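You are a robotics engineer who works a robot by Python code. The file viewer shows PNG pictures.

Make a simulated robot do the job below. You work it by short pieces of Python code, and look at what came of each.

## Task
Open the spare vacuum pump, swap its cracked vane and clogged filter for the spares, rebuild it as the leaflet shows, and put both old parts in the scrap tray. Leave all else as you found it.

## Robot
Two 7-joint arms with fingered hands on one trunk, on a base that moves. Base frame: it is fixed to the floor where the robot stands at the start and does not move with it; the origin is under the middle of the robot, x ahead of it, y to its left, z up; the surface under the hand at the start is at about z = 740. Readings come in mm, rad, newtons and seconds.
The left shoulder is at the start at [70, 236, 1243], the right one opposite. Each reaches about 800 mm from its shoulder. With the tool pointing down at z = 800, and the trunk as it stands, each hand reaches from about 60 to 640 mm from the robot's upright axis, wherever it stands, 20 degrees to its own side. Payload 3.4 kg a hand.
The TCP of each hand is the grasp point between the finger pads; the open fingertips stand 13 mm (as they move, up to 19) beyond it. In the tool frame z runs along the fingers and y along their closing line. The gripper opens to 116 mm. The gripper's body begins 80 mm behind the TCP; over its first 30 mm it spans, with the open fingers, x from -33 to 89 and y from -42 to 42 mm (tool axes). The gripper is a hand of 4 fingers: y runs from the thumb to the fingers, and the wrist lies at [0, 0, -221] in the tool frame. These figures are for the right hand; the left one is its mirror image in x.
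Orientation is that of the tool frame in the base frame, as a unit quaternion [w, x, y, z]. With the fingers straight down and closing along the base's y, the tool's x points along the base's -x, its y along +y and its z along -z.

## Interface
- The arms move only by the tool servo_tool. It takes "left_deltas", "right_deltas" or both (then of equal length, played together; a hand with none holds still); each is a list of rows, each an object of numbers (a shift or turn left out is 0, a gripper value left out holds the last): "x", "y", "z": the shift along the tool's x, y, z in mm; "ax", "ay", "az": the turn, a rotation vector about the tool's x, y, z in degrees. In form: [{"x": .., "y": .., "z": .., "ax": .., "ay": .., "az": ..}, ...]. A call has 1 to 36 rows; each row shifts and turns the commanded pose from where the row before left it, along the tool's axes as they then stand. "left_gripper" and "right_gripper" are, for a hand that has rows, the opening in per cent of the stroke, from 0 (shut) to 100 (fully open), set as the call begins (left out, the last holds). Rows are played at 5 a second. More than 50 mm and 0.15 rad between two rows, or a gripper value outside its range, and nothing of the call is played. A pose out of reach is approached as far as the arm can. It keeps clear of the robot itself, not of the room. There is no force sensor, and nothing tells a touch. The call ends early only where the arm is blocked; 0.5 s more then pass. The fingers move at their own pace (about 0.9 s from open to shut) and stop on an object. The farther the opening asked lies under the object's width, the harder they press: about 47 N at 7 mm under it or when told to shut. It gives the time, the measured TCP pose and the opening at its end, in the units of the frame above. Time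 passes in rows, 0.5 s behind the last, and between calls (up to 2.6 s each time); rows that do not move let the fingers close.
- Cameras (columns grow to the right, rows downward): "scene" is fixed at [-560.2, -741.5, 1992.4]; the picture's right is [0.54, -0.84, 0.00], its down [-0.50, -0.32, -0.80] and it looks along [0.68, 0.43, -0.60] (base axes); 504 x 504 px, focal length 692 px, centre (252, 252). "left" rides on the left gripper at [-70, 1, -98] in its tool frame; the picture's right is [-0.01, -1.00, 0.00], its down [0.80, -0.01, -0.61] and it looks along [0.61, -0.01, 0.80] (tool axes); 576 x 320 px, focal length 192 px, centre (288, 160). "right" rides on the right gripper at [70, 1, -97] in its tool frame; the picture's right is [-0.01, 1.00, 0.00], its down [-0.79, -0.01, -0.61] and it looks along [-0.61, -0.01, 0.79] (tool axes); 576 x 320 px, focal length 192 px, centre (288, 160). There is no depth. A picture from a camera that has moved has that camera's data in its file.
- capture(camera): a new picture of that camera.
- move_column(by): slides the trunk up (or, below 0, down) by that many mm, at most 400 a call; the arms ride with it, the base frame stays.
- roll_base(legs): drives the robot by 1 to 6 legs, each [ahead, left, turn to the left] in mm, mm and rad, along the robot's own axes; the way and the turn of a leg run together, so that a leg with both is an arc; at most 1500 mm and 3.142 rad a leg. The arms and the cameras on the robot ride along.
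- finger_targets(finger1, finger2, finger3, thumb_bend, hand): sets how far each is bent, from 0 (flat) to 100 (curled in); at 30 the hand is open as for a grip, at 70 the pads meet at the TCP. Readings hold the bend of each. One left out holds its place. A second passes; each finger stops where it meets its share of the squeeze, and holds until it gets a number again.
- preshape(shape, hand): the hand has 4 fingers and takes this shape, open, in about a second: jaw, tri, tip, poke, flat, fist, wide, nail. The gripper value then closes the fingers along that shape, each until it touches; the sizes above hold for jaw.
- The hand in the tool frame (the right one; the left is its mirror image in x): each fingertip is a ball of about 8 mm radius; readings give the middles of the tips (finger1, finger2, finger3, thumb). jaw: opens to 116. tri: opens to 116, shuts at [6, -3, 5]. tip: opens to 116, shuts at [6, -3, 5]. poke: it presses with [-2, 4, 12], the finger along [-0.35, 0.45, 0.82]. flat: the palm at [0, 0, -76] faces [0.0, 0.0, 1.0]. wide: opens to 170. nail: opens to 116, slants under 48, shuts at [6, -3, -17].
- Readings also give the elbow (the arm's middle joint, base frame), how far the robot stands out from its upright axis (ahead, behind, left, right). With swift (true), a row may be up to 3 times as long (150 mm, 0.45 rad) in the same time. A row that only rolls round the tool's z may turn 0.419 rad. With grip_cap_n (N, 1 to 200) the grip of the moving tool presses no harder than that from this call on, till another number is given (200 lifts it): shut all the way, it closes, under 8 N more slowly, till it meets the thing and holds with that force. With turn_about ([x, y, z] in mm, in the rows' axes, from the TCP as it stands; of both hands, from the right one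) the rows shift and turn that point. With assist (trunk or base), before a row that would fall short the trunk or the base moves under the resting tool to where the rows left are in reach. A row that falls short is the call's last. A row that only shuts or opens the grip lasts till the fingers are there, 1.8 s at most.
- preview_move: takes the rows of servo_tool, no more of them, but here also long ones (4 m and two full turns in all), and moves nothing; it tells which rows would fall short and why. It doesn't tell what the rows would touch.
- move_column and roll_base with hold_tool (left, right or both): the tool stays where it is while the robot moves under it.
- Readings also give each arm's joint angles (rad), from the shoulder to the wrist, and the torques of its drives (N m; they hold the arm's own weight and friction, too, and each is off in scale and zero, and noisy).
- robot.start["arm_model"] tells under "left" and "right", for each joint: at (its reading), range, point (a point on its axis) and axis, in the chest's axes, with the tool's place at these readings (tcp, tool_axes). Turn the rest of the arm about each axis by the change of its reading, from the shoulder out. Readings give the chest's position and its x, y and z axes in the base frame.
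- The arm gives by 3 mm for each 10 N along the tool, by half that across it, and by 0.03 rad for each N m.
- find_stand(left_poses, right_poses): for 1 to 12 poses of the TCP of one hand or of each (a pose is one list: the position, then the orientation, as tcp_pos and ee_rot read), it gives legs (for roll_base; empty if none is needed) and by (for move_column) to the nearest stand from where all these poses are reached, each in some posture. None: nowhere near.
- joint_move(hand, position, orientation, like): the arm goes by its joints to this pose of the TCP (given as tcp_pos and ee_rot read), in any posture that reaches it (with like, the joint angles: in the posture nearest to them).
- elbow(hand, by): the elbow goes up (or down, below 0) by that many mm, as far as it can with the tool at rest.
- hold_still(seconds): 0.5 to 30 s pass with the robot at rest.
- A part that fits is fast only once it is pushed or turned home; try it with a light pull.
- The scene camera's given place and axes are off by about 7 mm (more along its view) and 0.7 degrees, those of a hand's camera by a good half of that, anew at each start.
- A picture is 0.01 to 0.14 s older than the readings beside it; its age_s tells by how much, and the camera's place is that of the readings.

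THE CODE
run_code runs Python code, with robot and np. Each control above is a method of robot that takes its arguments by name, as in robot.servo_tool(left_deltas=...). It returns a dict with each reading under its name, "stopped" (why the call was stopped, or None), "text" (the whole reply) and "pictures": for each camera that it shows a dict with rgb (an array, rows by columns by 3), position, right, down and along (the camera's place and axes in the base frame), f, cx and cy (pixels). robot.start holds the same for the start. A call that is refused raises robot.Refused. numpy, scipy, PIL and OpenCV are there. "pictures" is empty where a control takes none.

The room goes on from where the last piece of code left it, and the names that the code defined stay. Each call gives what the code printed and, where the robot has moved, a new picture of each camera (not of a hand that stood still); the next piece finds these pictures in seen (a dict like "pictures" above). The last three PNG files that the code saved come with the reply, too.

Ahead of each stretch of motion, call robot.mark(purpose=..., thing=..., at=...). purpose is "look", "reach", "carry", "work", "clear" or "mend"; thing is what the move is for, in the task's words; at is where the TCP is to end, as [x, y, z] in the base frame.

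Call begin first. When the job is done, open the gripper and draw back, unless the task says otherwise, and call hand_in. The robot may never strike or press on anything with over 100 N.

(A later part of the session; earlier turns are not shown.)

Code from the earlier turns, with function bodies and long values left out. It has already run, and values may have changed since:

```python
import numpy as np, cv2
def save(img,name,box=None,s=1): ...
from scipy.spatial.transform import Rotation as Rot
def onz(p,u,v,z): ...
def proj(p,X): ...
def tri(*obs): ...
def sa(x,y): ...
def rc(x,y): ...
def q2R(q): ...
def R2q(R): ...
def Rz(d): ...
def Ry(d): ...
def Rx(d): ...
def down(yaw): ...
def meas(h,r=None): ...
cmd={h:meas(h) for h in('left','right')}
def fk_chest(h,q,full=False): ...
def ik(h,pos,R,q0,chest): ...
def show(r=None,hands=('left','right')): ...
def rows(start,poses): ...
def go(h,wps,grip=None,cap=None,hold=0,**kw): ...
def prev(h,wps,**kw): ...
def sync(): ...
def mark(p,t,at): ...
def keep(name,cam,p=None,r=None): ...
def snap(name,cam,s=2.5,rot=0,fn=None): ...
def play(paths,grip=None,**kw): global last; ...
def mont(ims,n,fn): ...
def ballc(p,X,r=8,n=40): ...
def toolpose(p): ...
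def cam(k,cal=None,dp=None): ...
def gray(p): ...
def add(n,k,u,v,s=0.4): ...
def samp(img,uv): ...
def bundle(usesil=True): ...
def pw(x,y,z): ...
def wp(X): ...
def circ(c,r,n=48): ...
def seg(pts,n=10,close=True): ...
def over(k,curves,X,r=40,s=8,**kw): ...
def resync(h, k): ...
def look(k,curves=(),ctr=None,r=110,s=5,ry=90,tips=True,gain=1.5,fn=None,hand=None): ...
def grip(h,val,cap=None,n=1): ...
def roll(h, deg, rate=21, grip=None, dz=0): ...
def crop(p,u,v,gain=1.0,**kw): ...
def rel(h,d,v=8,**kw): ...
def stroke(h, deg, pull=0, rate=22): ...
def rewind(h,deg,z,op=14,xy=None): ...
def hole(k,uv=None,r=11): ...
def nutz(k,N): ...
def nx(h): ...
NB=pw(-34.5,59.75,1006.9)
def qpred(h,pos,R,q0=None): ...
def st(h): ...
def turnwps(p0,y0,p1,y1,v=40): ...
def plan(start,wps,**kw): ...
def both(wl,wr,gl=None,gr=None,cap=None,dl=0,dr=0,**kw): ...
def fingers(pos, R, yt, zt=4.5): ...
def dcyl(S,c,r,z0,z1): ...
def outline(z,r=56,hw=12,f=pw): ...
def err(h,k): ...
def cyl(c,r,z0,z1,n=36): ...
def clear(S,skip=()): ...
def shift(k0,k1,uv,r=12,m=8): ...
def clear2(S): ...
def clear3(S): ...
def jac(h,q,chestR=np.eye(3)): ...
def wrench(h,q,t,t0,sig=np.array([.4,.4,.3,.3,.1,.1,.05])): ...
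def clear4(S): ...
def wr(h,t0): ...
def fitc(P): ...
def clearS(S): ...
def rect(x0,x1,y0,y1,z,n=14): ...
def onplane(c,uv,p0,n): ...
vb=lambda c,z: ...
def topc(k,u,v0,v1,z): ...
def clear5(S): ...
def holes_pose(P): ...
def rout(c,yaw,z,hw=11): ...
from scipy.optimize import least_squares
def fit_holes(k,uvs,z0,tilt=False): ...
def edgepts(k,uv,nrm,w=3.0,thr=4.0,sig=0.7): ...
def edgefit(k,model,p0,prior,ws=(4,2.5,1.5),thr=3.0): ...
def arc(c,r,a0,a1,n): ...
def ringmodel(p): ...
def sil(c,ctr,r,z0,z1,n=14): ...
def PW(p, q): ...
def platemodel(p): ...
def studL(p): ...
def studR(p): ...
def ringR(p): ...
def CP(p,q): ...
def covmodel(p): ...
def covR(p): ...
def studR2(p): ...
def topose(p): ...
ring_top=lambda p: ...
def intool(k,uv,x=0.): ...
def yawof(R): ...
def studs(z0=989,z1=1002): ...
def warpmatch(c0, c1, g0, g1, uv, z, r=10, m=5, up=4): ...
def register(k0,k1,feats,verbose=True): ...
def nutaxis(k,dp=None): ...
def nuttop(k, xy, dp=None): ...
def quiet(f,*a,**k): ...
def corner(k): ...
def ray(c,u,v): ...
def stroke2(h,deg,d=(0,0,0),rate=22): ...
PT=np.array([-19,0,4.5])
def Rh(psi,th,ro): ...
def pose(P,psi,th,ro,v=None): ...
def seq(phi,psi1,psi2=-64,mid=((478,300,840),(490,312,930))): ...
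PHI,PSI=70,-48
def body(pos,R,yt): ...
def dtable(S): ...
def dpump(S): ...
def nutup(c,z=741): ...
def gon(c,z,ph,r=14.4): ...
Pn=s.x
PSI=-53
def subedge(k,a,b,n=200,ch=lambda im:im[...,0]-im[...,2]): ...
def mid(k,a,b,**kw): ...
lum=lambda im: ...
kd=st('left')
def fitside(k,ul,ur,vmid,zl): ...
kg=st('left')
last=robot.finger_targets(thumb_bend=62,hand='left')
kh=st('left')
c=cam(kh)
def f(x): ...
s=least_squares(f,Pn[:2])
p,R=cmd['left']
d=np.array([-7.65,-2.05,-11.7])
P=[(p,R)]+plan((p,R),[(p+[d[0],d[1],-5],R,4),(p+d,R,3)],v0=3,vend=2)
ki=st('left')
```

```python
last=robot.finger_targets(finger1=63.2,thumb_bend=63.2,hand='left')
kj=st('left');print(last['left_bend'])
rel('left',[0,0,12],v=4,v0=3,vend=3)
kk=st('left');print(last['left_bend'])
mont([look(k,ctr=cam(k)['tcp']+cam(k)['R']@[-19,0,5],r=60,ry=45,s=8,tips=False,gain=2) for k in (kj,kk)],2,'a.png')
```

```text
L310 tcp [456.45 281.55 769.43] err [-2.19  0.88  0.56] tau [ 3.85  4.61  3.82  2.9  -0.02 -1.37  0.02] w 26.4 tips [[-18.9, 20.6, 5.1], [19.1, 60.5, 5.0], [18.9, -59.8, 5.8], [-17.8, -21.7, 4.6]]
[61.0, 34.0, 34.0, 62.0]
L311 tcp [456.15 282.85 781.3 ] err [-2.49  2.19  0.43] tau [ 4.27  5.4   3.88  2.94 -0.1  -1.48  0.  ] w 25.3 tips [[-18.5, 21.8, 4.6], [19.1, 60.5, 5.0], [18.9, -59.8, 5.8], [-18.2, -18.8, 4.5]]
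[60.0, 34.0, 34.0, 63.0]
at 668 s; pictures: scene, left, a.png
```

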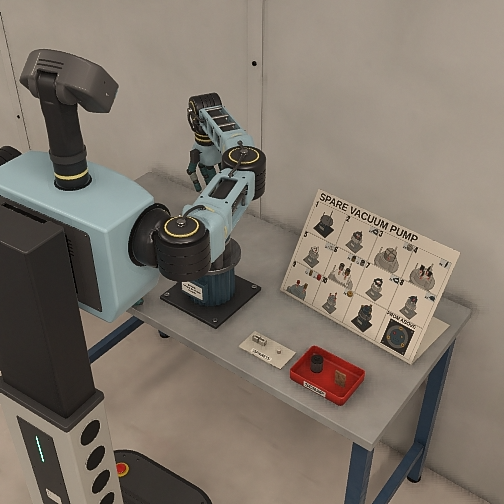

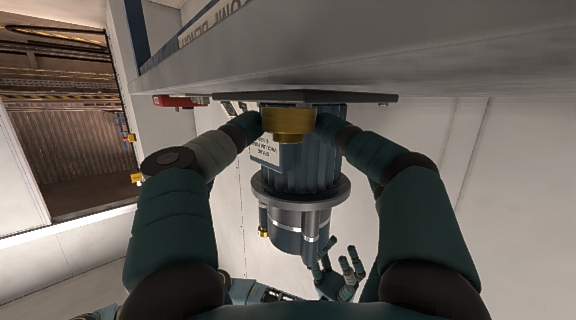

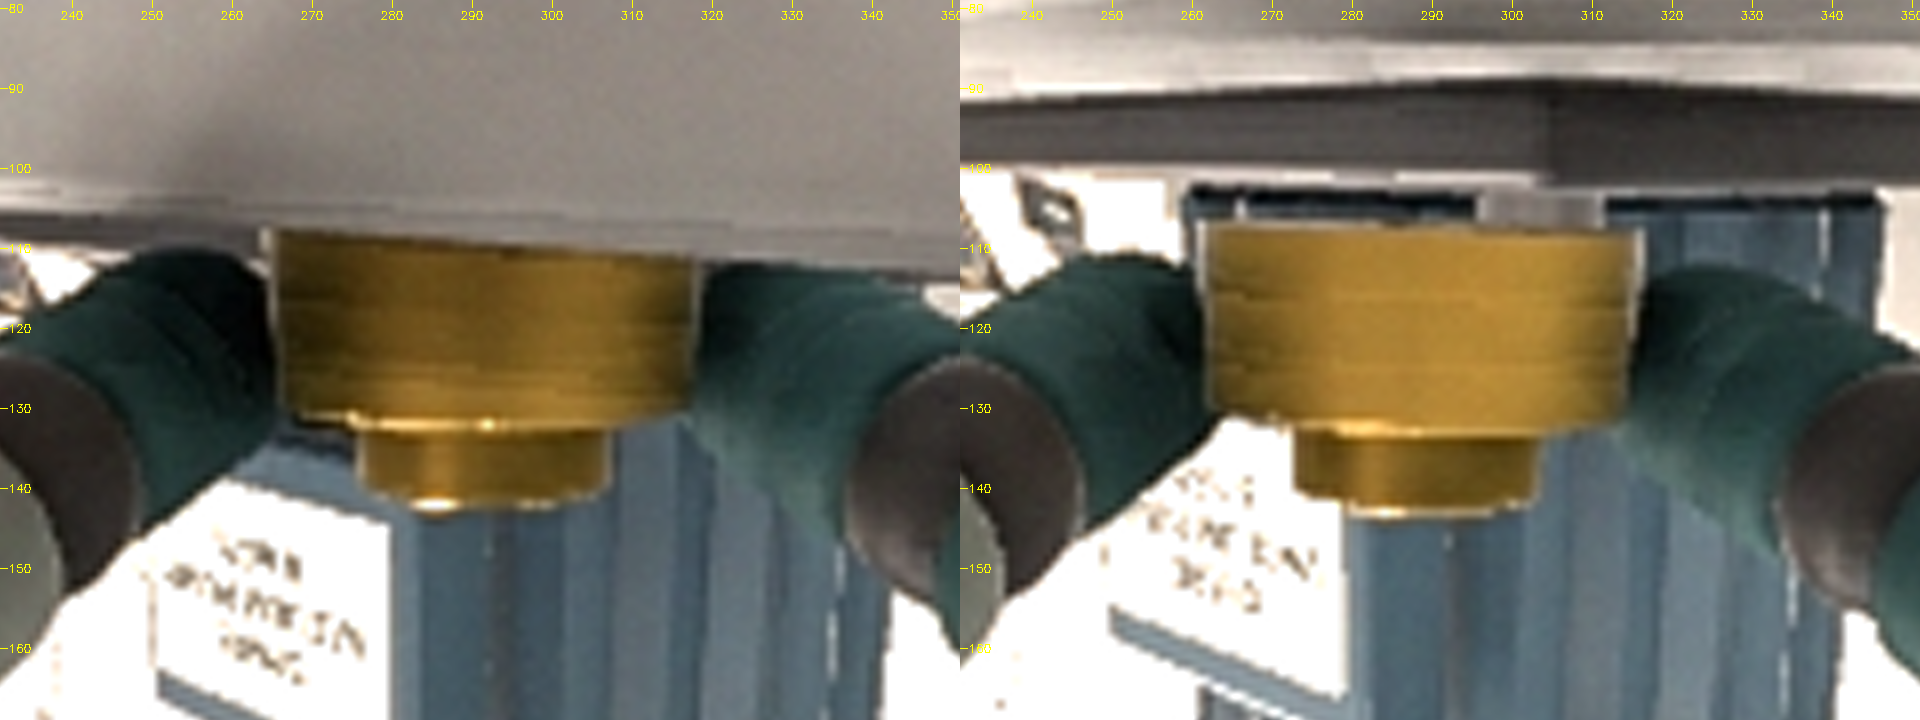

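```python
PSI2=-64;w=np.array([np.cos(np.radians(PSI2)),np.sin(np.radians(PSI2)),0]);S0=np.r_[NB[:2],0]
eL=np.array([-2.0,2.2,0.3])
WF=[pose([468,295,795],PSI,PHI,180,20),pose([486,312,855],-57,83,120,30),pose([498,320,935],-60,97,60,30),pose(S0-105*w+[0,0,1022],PSI2,110,0,30),pose(S0-40*w-eL+[0,0,1030],PSI2,110,0,15),pose(S0-3*w-eL+[0,0,1028],PSI2,110,0,8)]
pl=plan(cmd['left'],WF,vend=3,v0=6);print(len(pl))
r=robot.preview_move(left_deltas=rows(cmd['left'],pl[:-1:2]+[pl[-1]]));print(r['text'][:300])
def body2(x,R):
    A=fingers(x,R,21);B=fingers(x,R,60);S=body(x,R,60)
    return np.vstack([A[:42],B[42:],S[84:]])
print([(round(dtable(body2(x,R))),round(dpump(body2(x,R)))) for x,R in pl+[pose(S0+[0,0,1002],PSI2,110,0)]])
Sr=fingers(*cmd['right'],20);Sl=body2(*pl[-1]);print('to right hand',(np.linalg.norm(Sr[:,None,:3]-Sl[None,:,:3],axis=2)-Sr[:,None,3]-Sl[None,:,3]).min().round(0))
```

```text
42
every row is in reach
left fingertips at the last pose, as now bent (base frame): [[579.0, 215.0, 1028.0], [619.0, 220.0, 993.0], [511.0, 167.0, 993.0], [544.0, 197.0, 1028.0]]
[(24, 41), (30, 52), (31, 58), (32, 61), (34, 64), (35, 66), (38, 70), (42, 73), (48, 77), (55, 79), (63, 81), (70, 85), (74, 85), (76, 85), (78, 85), (81, 86), (84, 87), (88, 88), (93, 88), (99, 86), (105, 83), (112, 82), (119, 79), (127, 75), (130, 72), (131, 70), (132, 70), (133, 73), (134, 78), (136, 85), (138, 87), (140, 87), (142, 82), (144, 70), (145, 59), (147, 50), (148, 42), (148, 36), (148, 29), (148, 23), (147, 17), (147, 12), (121, 6)]
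to right hand 35.0
at 668 s; pictures: scene
```

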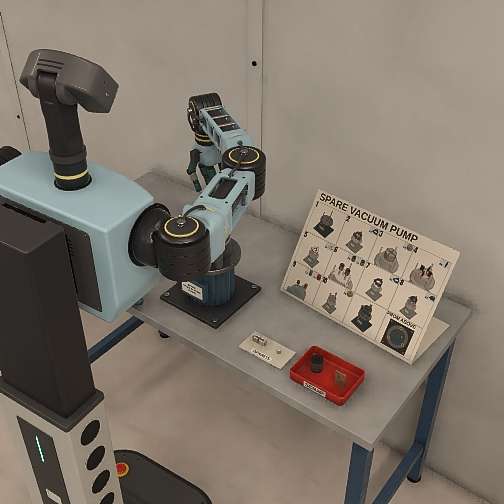

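```python
mark('mend','thumb nut',WF[-1][0])
play({'left':pl[:36]})
km=st('left');print(last['left_joint angles'],last['left_bend'])
mont([look(km,curves=studs(),ctr=cam(km)['tcp']+cam(km)['R']@[-19,0,5],r=120,ry=80,s=6,tips=False,gain=1.5)],1,'a.png')
```

```text
L312 tcp [ 535.33  252.48 1009.53] err [-2.69  2.68  1.16] tau [ 6.64  4.71  6.31  3.31  0.47 -1.21  0.01] w 25.5 tips [[-19.2, 22.9, 6.3], [19.1, 60.5, 5.0], [18.9, -59.8, 5.8], [-18.0, -17.5, 3.4]]
[0.311, 1.093, -1.129, 1.791, -2.69, -0.96, -1.215] [60.0, 34.0, 34.0, 63.0]
at 676 s; pictures: scene, left, a.png
```

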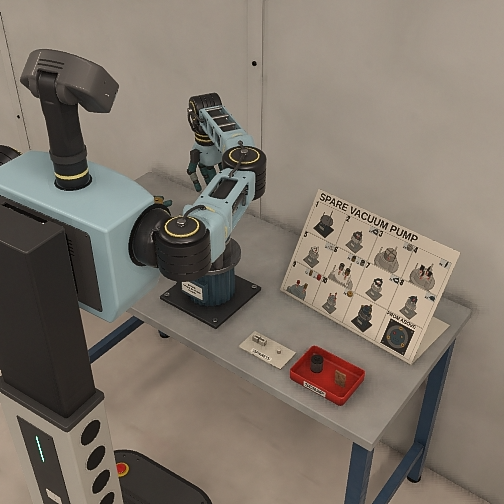

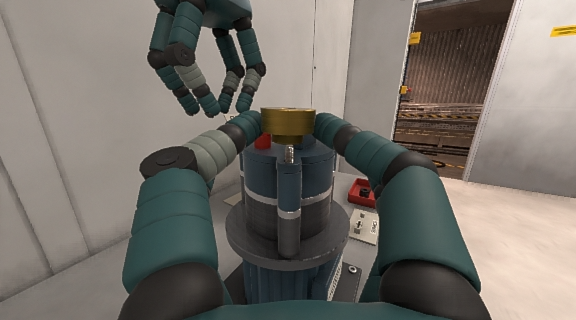

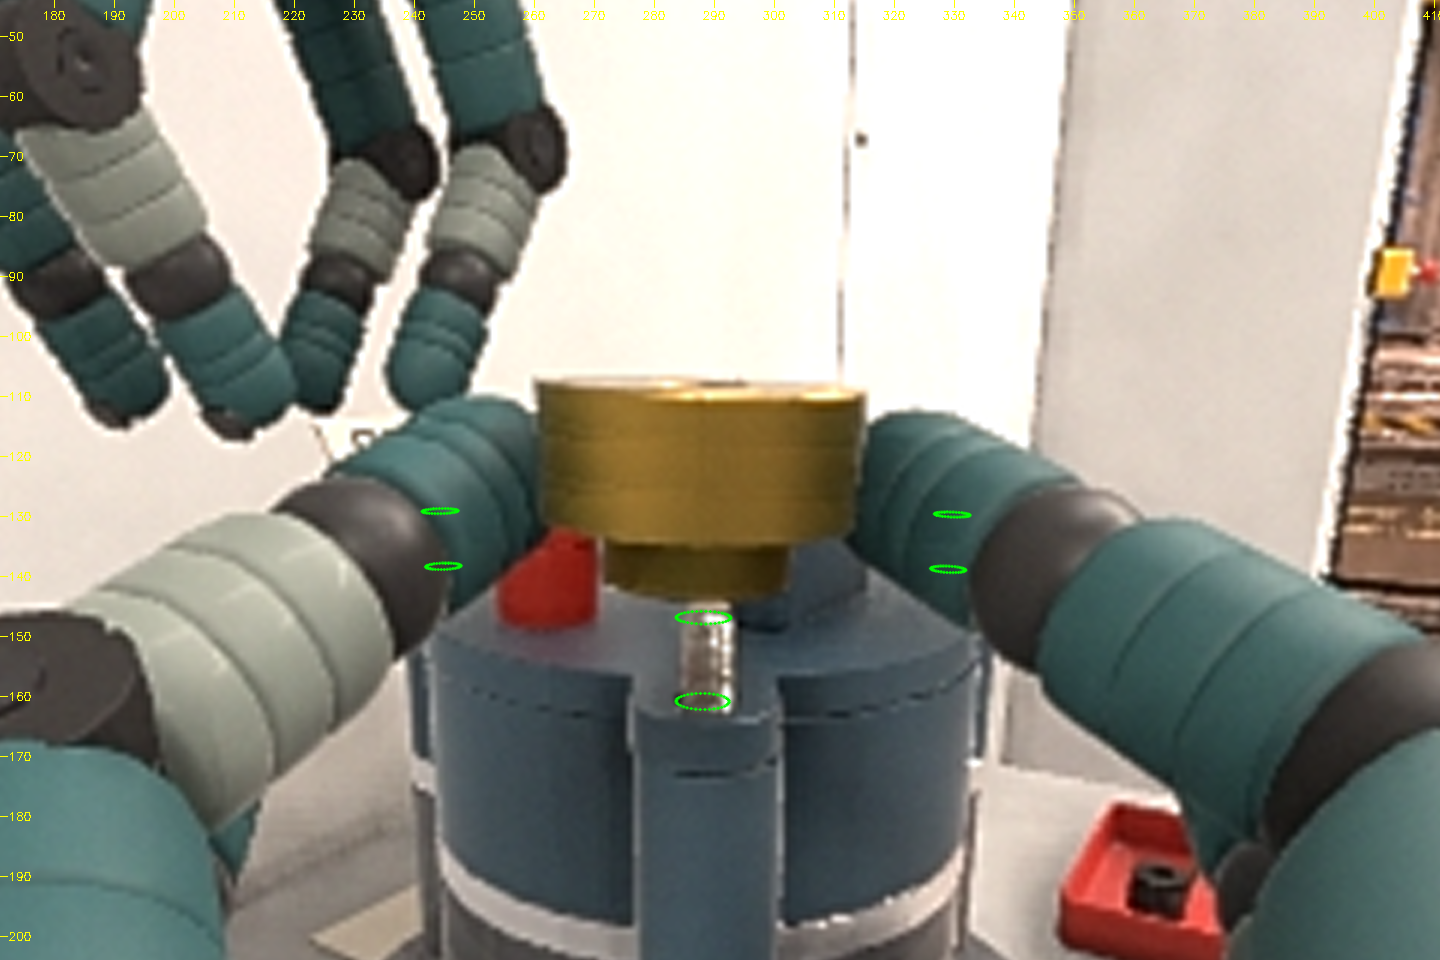

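```python
play({'left':pl[36:]})
kn=st('left');ko=st('right')
S1=np.r_[NB[:2],1010]
mont([look(kn,curves=studs(),ctr=S1,r=50,ry=45,s=9,tips=False,gain=1.5),look(ko,curves=studs(),ctr=S1,r=33,ry=30,s=13,tips=False,gain=1.5)],2,'a.png')
```

```text
L313 tcp [ 559.87  203.69 1007.3 ] err [-2.04  2.39 -1.  ] tau [ 7.21  2.57  7.05  3.42  0.35 -1.22 -0.03] w 25.5 tips [[-19.2, 22.9, 6.3], [19.1, 60.5, 5.0], [18.9, -59.8, 5.8], [-18.0, -17.5, 3.4]]
R314 tcp [ 658.75  183.54 1038.38] err [-1.25 -1.46 -1.62] tau [14.14  0.55  5.44 -0.4  -0.06 -0.02 -0.15] w 24.0 tips [[19.3, 20.2, 4.9], [-18.9, 20.0, 5.4], [-19.4, -19.8, 5.3], [19.0, -20.2, 4.9]]
at 678 s; pictures: scene, left, a.png
```

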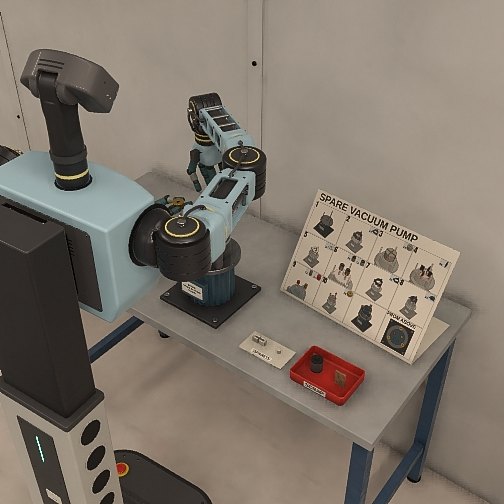

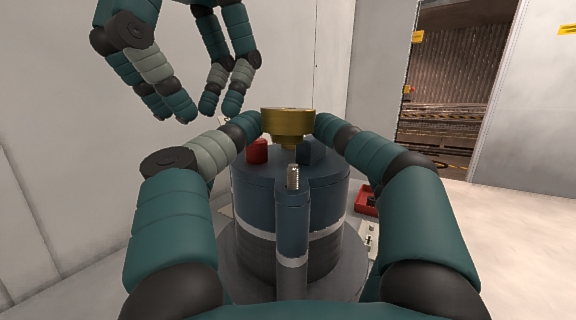

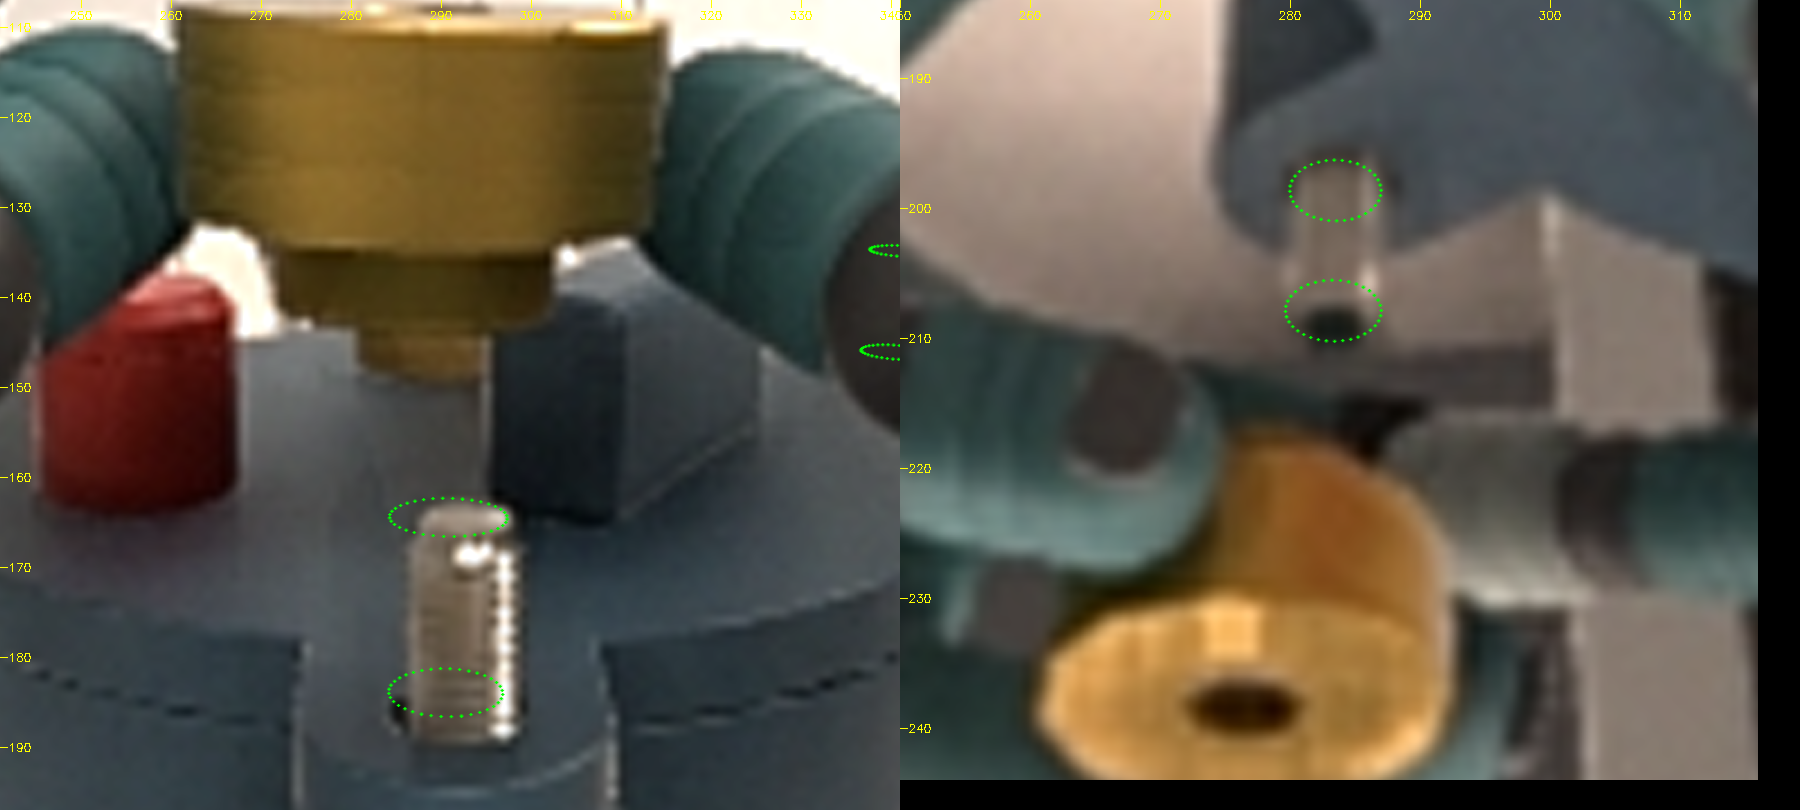

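```python
def rayc(c,uv):
    d=c['right']*(uv[0]-c['cx'])/c['f']+c['down']*(uv[1]-c['cy'])/c['f']+c['along'];return c['position'],d/np.linalg.norm(d)
def meet(r1,r2):
    A=np.c_[r1[1],-r2[1]];t=np.linalg.lstsq(A,r2[0]-r1[0],rcond=None)[0];return r1[0]+t[0]*r1[1],r2[0]+t[1]*r2[1]
def offs(kL,kR,sl,sr,nl,nr,cl):
    cL,cR=cam(kL),cam(kR);a,b=meet(rayc(cL,sl),rayc(cR,sr));sh=b-a
    o,d=rayc(cL,nl);a2,b2=meet((o+sh,d),rayc(cR,nr));N=(a2+b2)/2
    o,d=rayc(cL,cl);o=o+sh;t=(N[:2]-o[:2])@w[:2]/(d[:2]@w[:2]);C=o+t*d
    print('stud',b.round(2),'shift',sh.round(2),'nut top',N.round(2),'miss',np.linalg.norm(a2-b2).round(2),'collar',C.round(2))
    return b,N,C,sh
b,N,C,sh=offs(kn,ko,(292.5,164.6),(283.1,208.9),(288.1,108.7),(276.5,238.4),(287.1,141.3))
def nutm(N,ax=(0,0,1)):
    ax=np.array(ax,float);ax/=np.linalg.norm(ax);v=np.cross([0,0,1],ax);Rr=Rot.from_rotvec(v).as_matrix()
    return [N+circ([0,0,z],r)@Rr.T for z,r in [(0,14.5),(0,4.1),(-12,14.5),(-12,8.65),(-18,8.65)]]
mont([look(kn,curves=nutm(N-sh),ctr=N-[0,0,9],r=45,ry=35,s=10,tips=False,gain=1.3),look(ko,curves=nutm(N),ctr=N-[0,0,9],r=30,ry=23,s=15,tips=False,gain=1.3)],2,'a.png')
```

```text
stud [ 558.86  203.34 1002.22] shift [-0. -0.  0.] nut top [ 559.05  209.37 1035.56] miss 0.82 collar [ 559.62  209.64 1017.72]
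at 678 s; pictures: a.png
```

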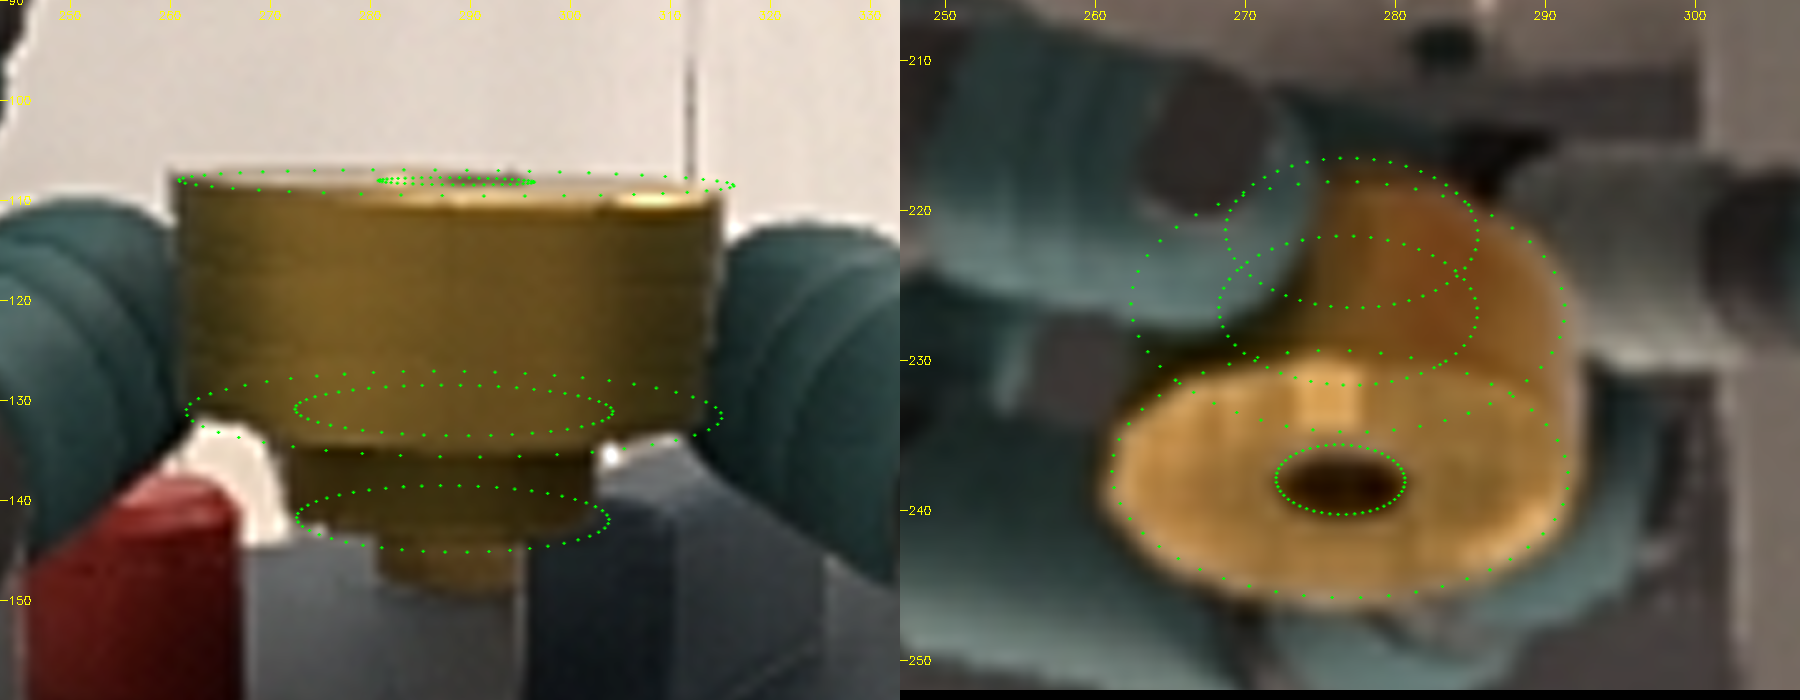

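```python
p,R=cmd['left'];Cc=p+(C-cam(kn)['tcp'])
Rr=Rot.from_rotvec(-w*np.radians(1.6)).as_matrix()
p1=Cc+Rr@(p-Cc)+[-0.94,-5.95,-11.0]
mark('mend','thumb nut',p1)
go('left',[(p1,Rr@R,4)],v0=3,vend=2)
kp=st('left');kq=st('right')
S1=np.r_[NB[:2],1010]
mont([look(kp,ctr=S1,r=45,ry=40,s=10,tips=False,gain=1.5),look(kq,ctr=S1,r=30,ry=26,s=15,tips=False,gain=1.5)],2,'a.png')
```

```text
L315 tcp [558.6  198.4  997.16] err [-2.11  3.18 -0.22] tau [ 7.55  3.4   6.6   3.49  0.36 -1.29  0.04] w 25.5 tips [[-19.2, 22.9, 6.3], [19.1, 60.5, 5.0], [18.9, -59.8, 5.8], [-18.0, -17.5, 3.4]]
R316 tcp [ 658.85  183.45 1038.28] err [-1.15 -1.55 -1.72] tau [14.    0.52  5.49 -0.27 -0.07  0.   -0.15] w 24.0 tips [[19.3, 20.2, 4.9], [-18.9, 20.0, 5.4], [-19.4, -19.8, 5.3], [19.0, -20.2, 4.9]]
at 679 s; pictures: scene, left, a.png
```

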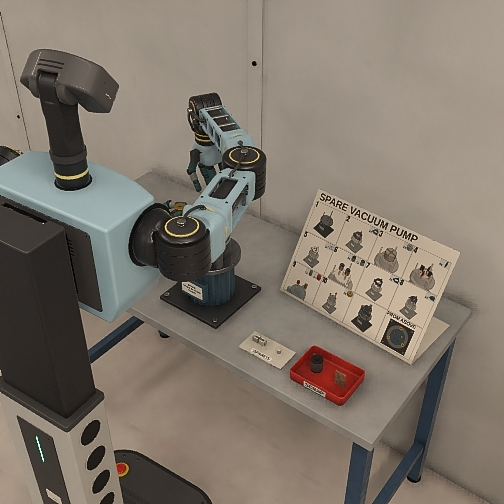

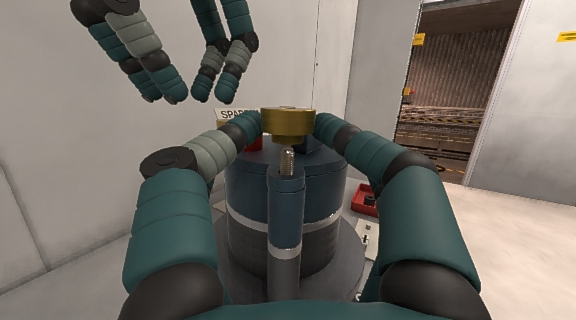

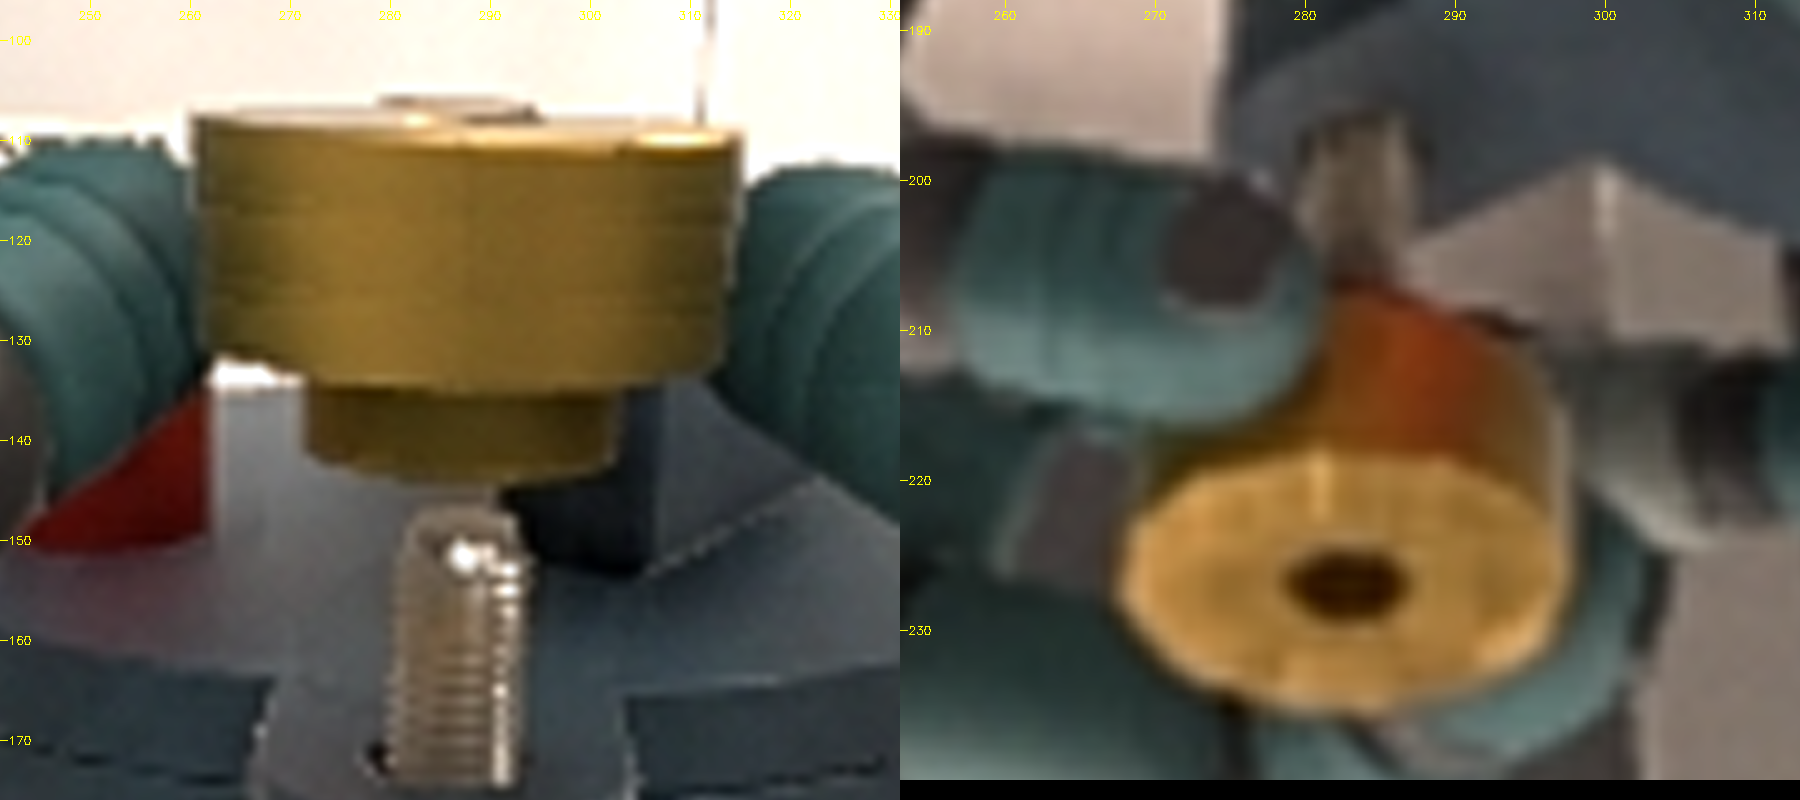

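```python
b,N,C,sh=offs(kp,kq,(287.5,148),(283.3,208.9),(287.8,109),(282.8,226.9),(287.0,141.6))
d=np.r_[np.clip(b[:2]-(C[:2]+N[:2])/2,-.6,.6),0];print(d.round(2));tauB=np.array(last['left_joint torques'])
p,R=cmd['left']
mark('mend','thumb nut',p+d+[0,0,-14])
go('left',[(p+d+[0,0,-2],R,2.5),(p+d+[0,0,-9.5],R,2)],v0=2,vend=2)
kr=st('left');ks=st('right');print(wr('left',tauB))
mont([look(kr,ctr=S1,r=45,ry=40,s=10,tips=False,gain=1.5),look(ks,ctr=S1,r=30,ry=26,s=15,tips=False,gain=1.5)],2,'a.png')
```

```text
stud [ 559.61  202.88 1002.68] shift [ 0.48  0.36 -0.51] nut top [ 559.97  203.12 1024.51] miss 0.63 collar [ 559.96  203.12 1006.41]
[-0.36 -0.24  0.  ]
L317 tcp [558.42 198.07 987.95] err [-1.93  3.09  0.07] tau [ 6.97  3.36  6.69  3.09  0.23 -1.47  0.03] w 25.5 tips [[-19.2, 22.9, 6.3], [19.1, 60.5, 5.0], [18.9, -59.8, 5.8], [-18.0, -17.5, 3.4]]
R318 tcp [ 658.94  183.5  1038.28] err [-1.06 -1.5  -1.72] tau [14.06  0.81  5.48 -0.27 -0.07  0.01 -0.14] w 24.0 tips [[19.3, 20.2, 4.9], [-18.9, 20.0, 5.4], [-19.4, -19.8, 5.3], [19.0, -20.2, 4.9]]
[ 0.96 -1.11  0.23  0.04  0.05  0.03]
at 680 s; pictures: scene, left, a.png
```

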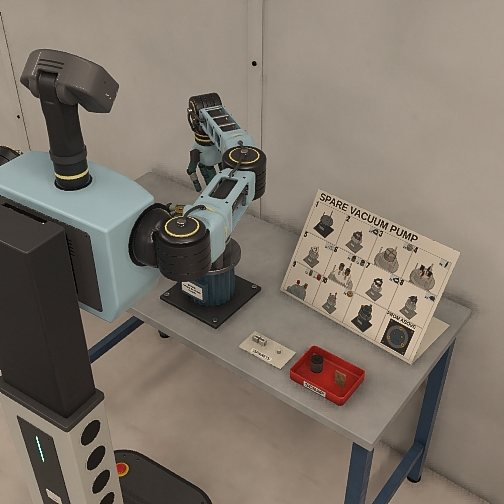

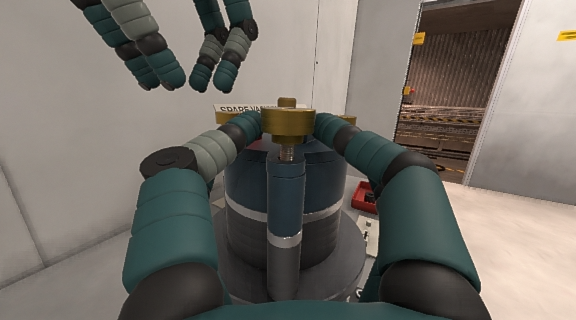

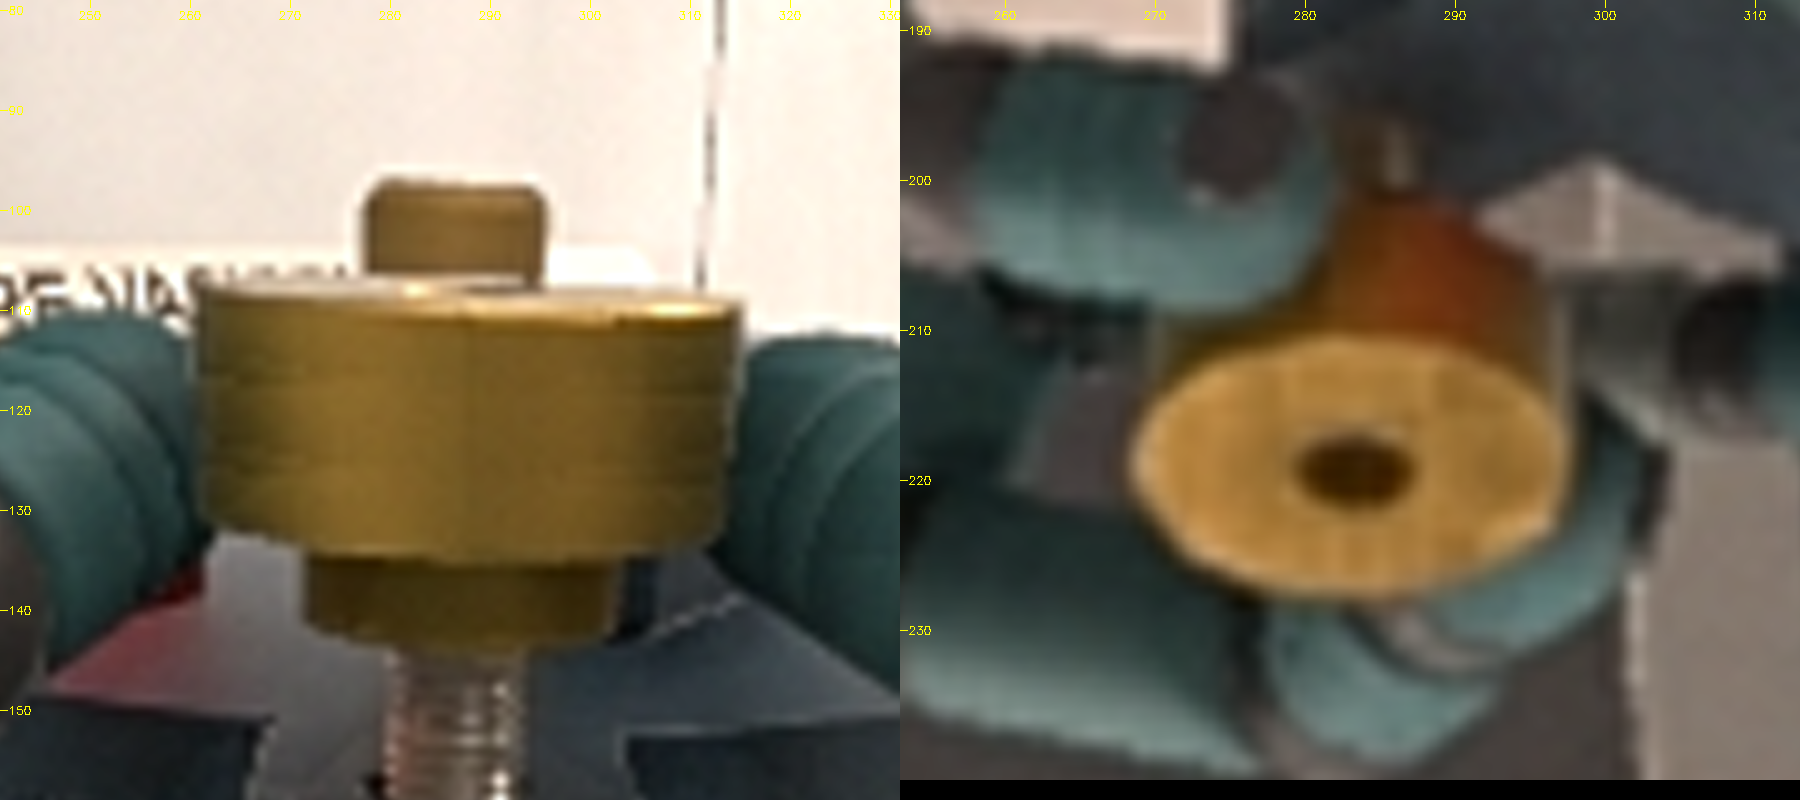

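```python
rel('left',[0,0,-4.8],v=1.8,v0=2,vend=1.5)
kt=st('left');ku=st('right');print(wr('left',tauB))
mont([look(kt,ctr=S1,r=45,ry=40,s=10,tips=False,gain=1.5),look(ku,ctr=S1,r=30,ry=26,s=15,tips=False,gain=1.5)],2,'a.png')
uv=hole(ku,(283.5,215.5),r=7);o,d=rayc(cam(ku),uv);t=(b[:2]-o[:2])@d[:2]/(d[:2]@d[:2]);print(uv,(o+t*d).round(2))
```

```text
L319 tcp [558.31 197.67 983.92] err [-2.04  2.68  0.84] tau [ 7.76  2.46  5.92  2.65  0.13 -1.24  0.05] w 24.9 tips [[-19.2, 22.9, 6.3], [19.1, 60.5, 5.0], [18.9, -59.8, 5.8], [-18.0, -17.5, 3.4]]
R320 tcp [ 658.74  183.49 1038.33] err [-1.26 -1.51 -1.67] tau [14.47  1.35  5.59  0.04 -0.03 -0.02 -0.11] w 24.0 tips [[19.3, 20.2, 4.9], [-18.9, 20.0, 5.4], [-19.4, -19.8, 5.3], [19.0, -20.2, 4.9]]
[-0.12  0.82  1.23  0.09  0.09  0.11]
[283.58 215.88] [ 559.52  202.49 1011.78]
at 681 s; pictures: scene, left, a.png
```

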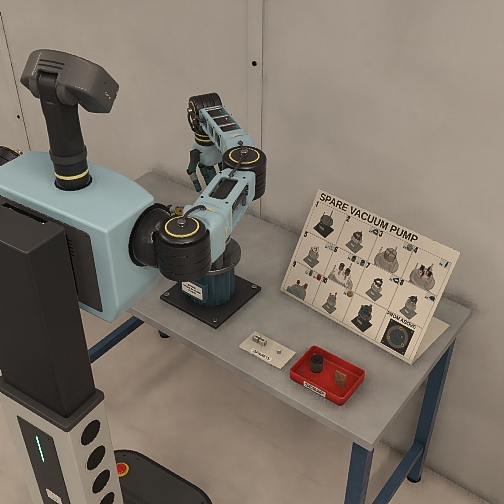

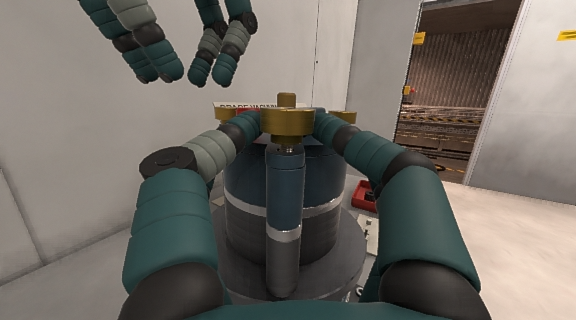

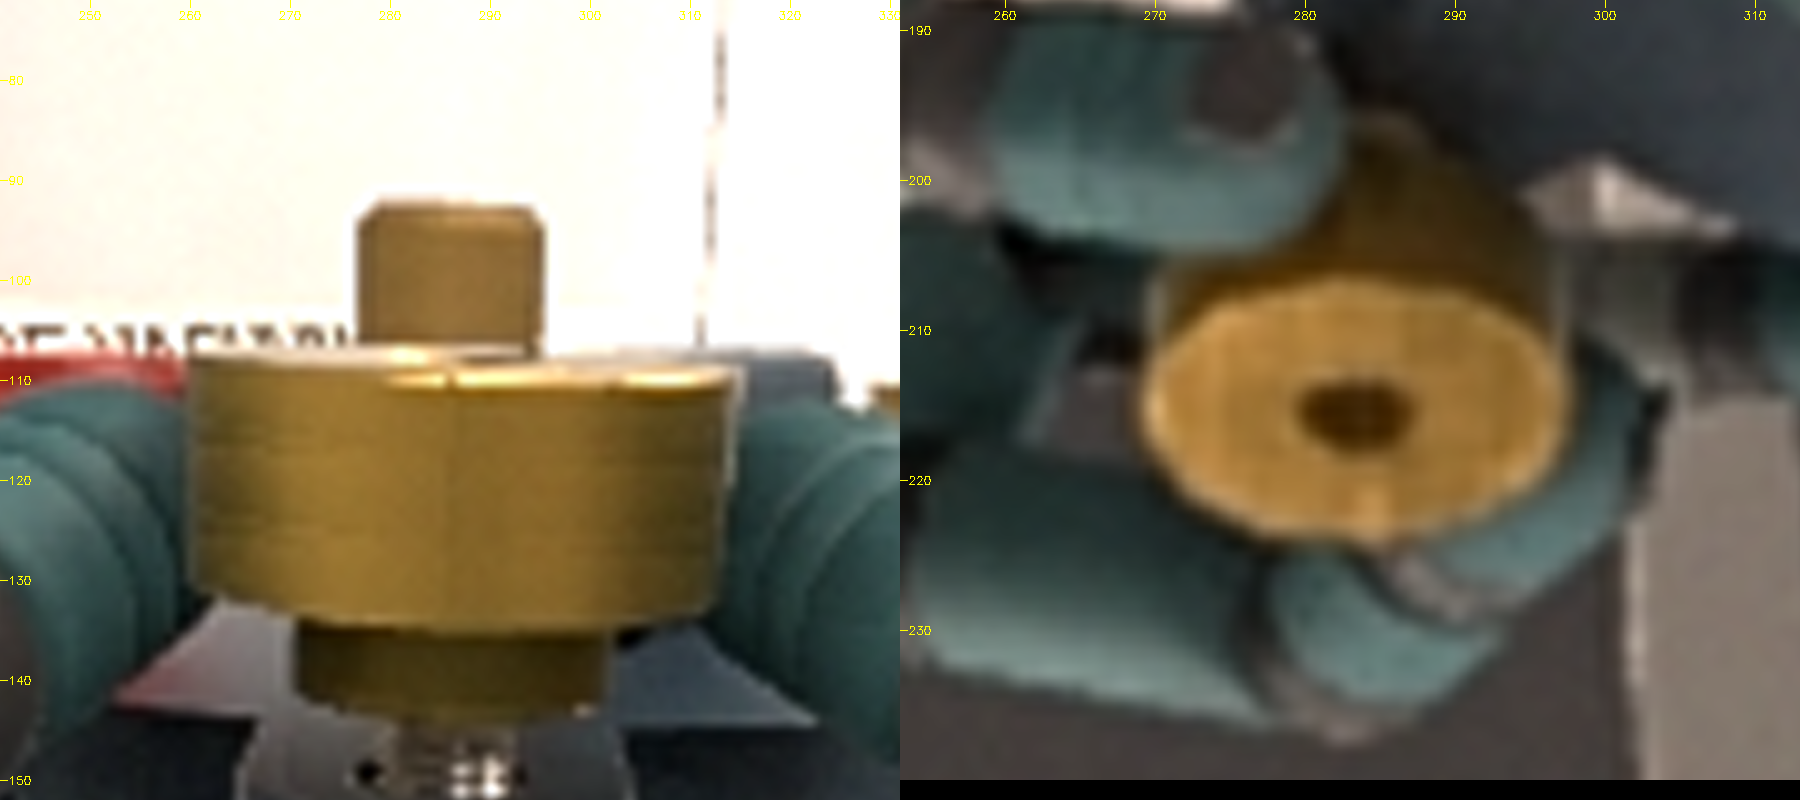

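```python
p,R=cmd['left']
pe=p-110*w+[0,0,-6]
mark('clear','thumb nut',pe)
P=[(p,R),(p+[0,0,.8],R)]+plan((p+[0,0,.8],R),[(p-25*w+[0,0,.8],R,12),(pe,R,25)],v0=5,vend=6)
play({'left':P},{'left':90})
kv=st('left');kw_=st('right')
mont([look(kv,ctr=S1,r=45,ry=40,s=10,tips=False,gain=1.5),look(kw_,ctr=S1,r=30,ry=26,s=15,tips=False,gain=1.5)],2,'a.png')
q=np.array(last['right_joint angles']);print(q)
for y in (200,240,280,310,330,340):
    q,e=qpred('right',[560,203,1011],down(y),q0=q);print(y,q.round(2),e)
```

```text
L321 tcp [510.2  296.02 977.43] err [-1.94  2.17  0.35] tau [ 5.06  4.79  5.58  1.8   0.19 -1.2   0.04] w 103.6 tips [[-19.3, 59.7, 4.5], [19.1, 60.5, 5.0], [18.9, -59.8, 5.8], [-18.0, -59.9, 4.3]]
R322 tcp [ 658.74  183.5  1038.28] err [-1.26 -1.5  -1.72] tau [14.04  1.23  5.57 -0.35 -0.06  0.   -0.15] w 24.0 tips [[19.3, 20.2, 4.9], [-18.9, 20.0, 5.4], [-19.4, -19.8, 5.3], [19.0, -20.2, 4.9]]
[ 1.59 -0.08 -1.54  0.91 -1.58  1.6  -0.41]
200 [ 1.54  0.05 -1.58  1.41 -1.6   1.56 -0.56] 0.0
240 [ 1.54  0.05 -1.58  1.41 -1.6   1.56 -1.25] 0.0
280 [ 1.54  0.05 -1.58  1.41 -1.59  1.55 -1.95] 0.0
310 [ 1.54  0.05 -1.59  1.41 -1.59  1.55 -2.48] 0.0
330 [ 1.55  0.05 -1.59  1.41 -1.59  1.55 -2.83] 0.0
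340 [ 1.57  0.05 -1.61  1.42 -1.57  1.53 -2.98] 3.2
at 683 s; pictures: scene, left, a.png
```

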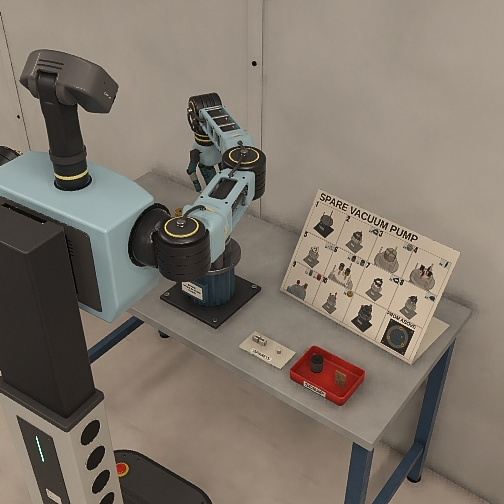

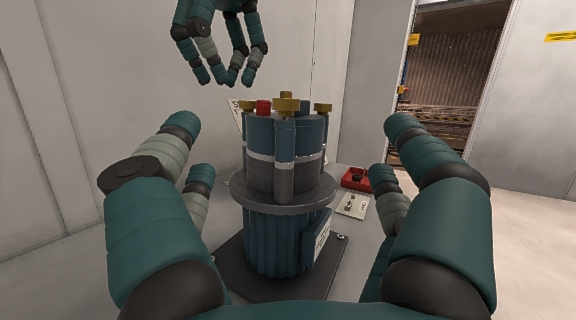

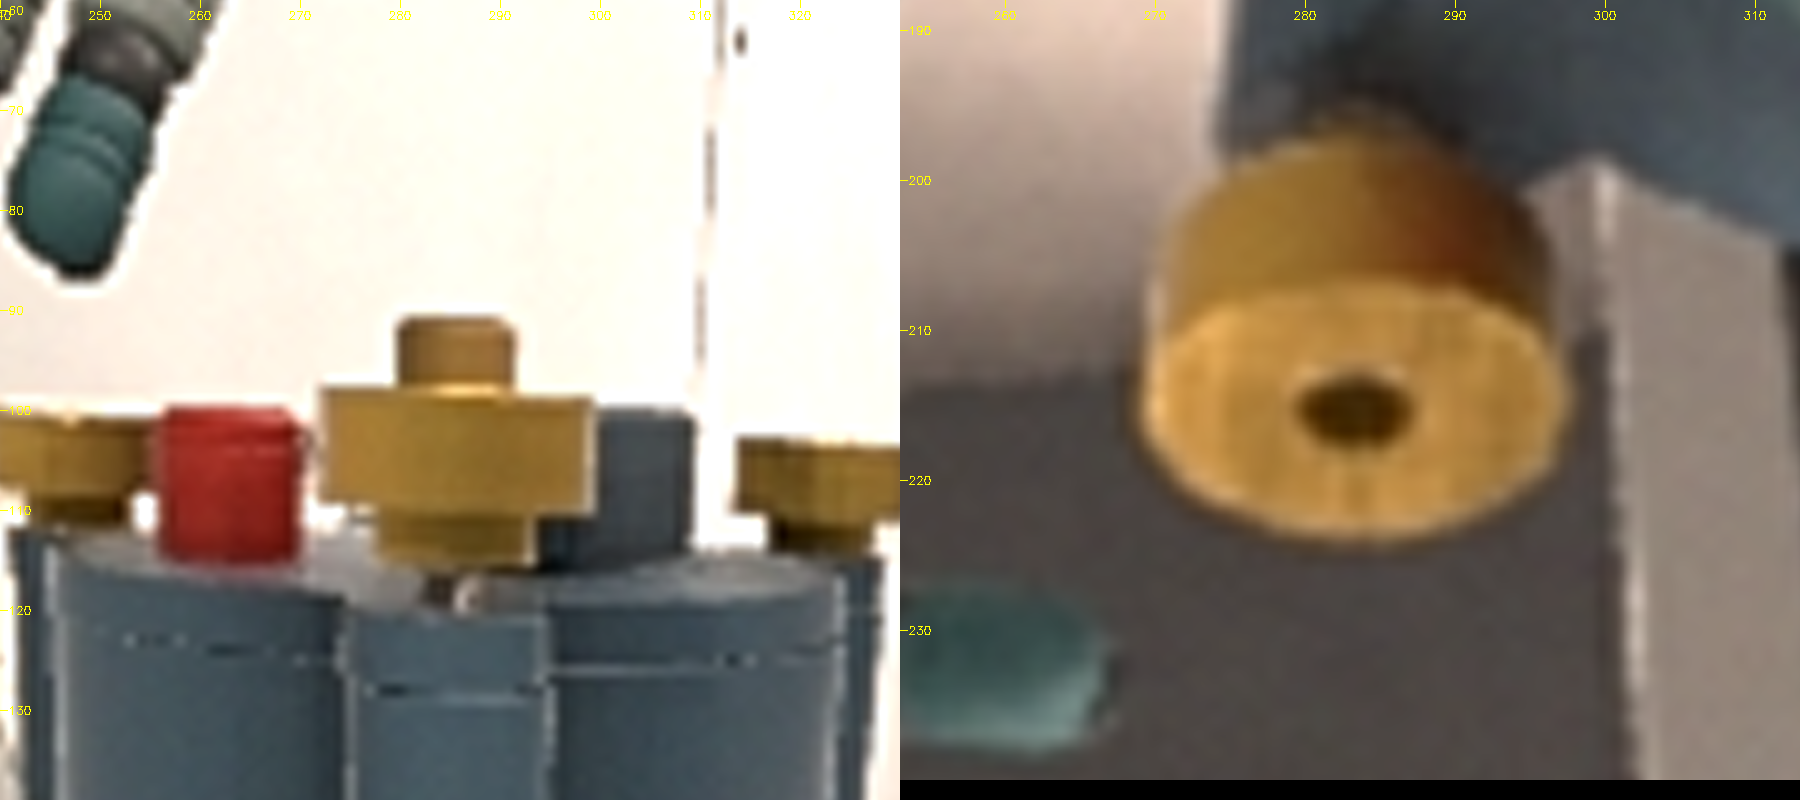

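```python
WR=[(np.array([600,198,1046.]),down(260),30),(np.array([561,204,1044.]),down(320),20),(np.array([561,204,1034.]),down(328),10)]
prev('right',WR)
mark('reach','thumb nut',[561,204,1012])
go('right',WR,vend=4)
k=st('right');print(last['right_joint angles'])
uv=hole(k,proj(cam(k),[560,203,1011]),r=9);P=onz(cam(k),*uv,1011.2);dB=P-cam(k)['tcp'];print(uv.round(1),P.round(1),dB.round(1))
kl=quiet(st,'left')
mont([look(k,curves=[circ(P,14.5),circ(P,4.1)],ctr=P,r=70,ry=55,s=6,tips=False),look(kl,ctr=S1+[0,0,10],r=70,ry=55,s=6,tips=False)],2,'a.png')
```

```text
every row is in reach
right fingertips at the last pose, as now bent (base frame): [[554.0, 230.0, 1028.0], [587.0, 210.0, 1027.0], [565.0, 176.0, 1027.0], [533.0, 196.0, 1027.0]]
R323 tcp [ 560.39  202.45 1032.2 ] err [-0.61 -1.55 -1.8 ] tau [12.46  0.94  7.24  0.1   0.04  0.02 -0.11] w 24.0 tips [[19.3, 20.2, 4.9], [-18.9, 20.0, 5.4], [-19.4, -19.8, 5.3], [19.0, -20.2, 4.9]]
[1.571, 0.049, -1.546, 1.415, -1.573, 1.597, -2.787]
[282. 135.] [ 560.6  202.2 1011.2] [  0.2  -0.2 -21. ]
at 691 s; pictures: scene, right, a.png
```

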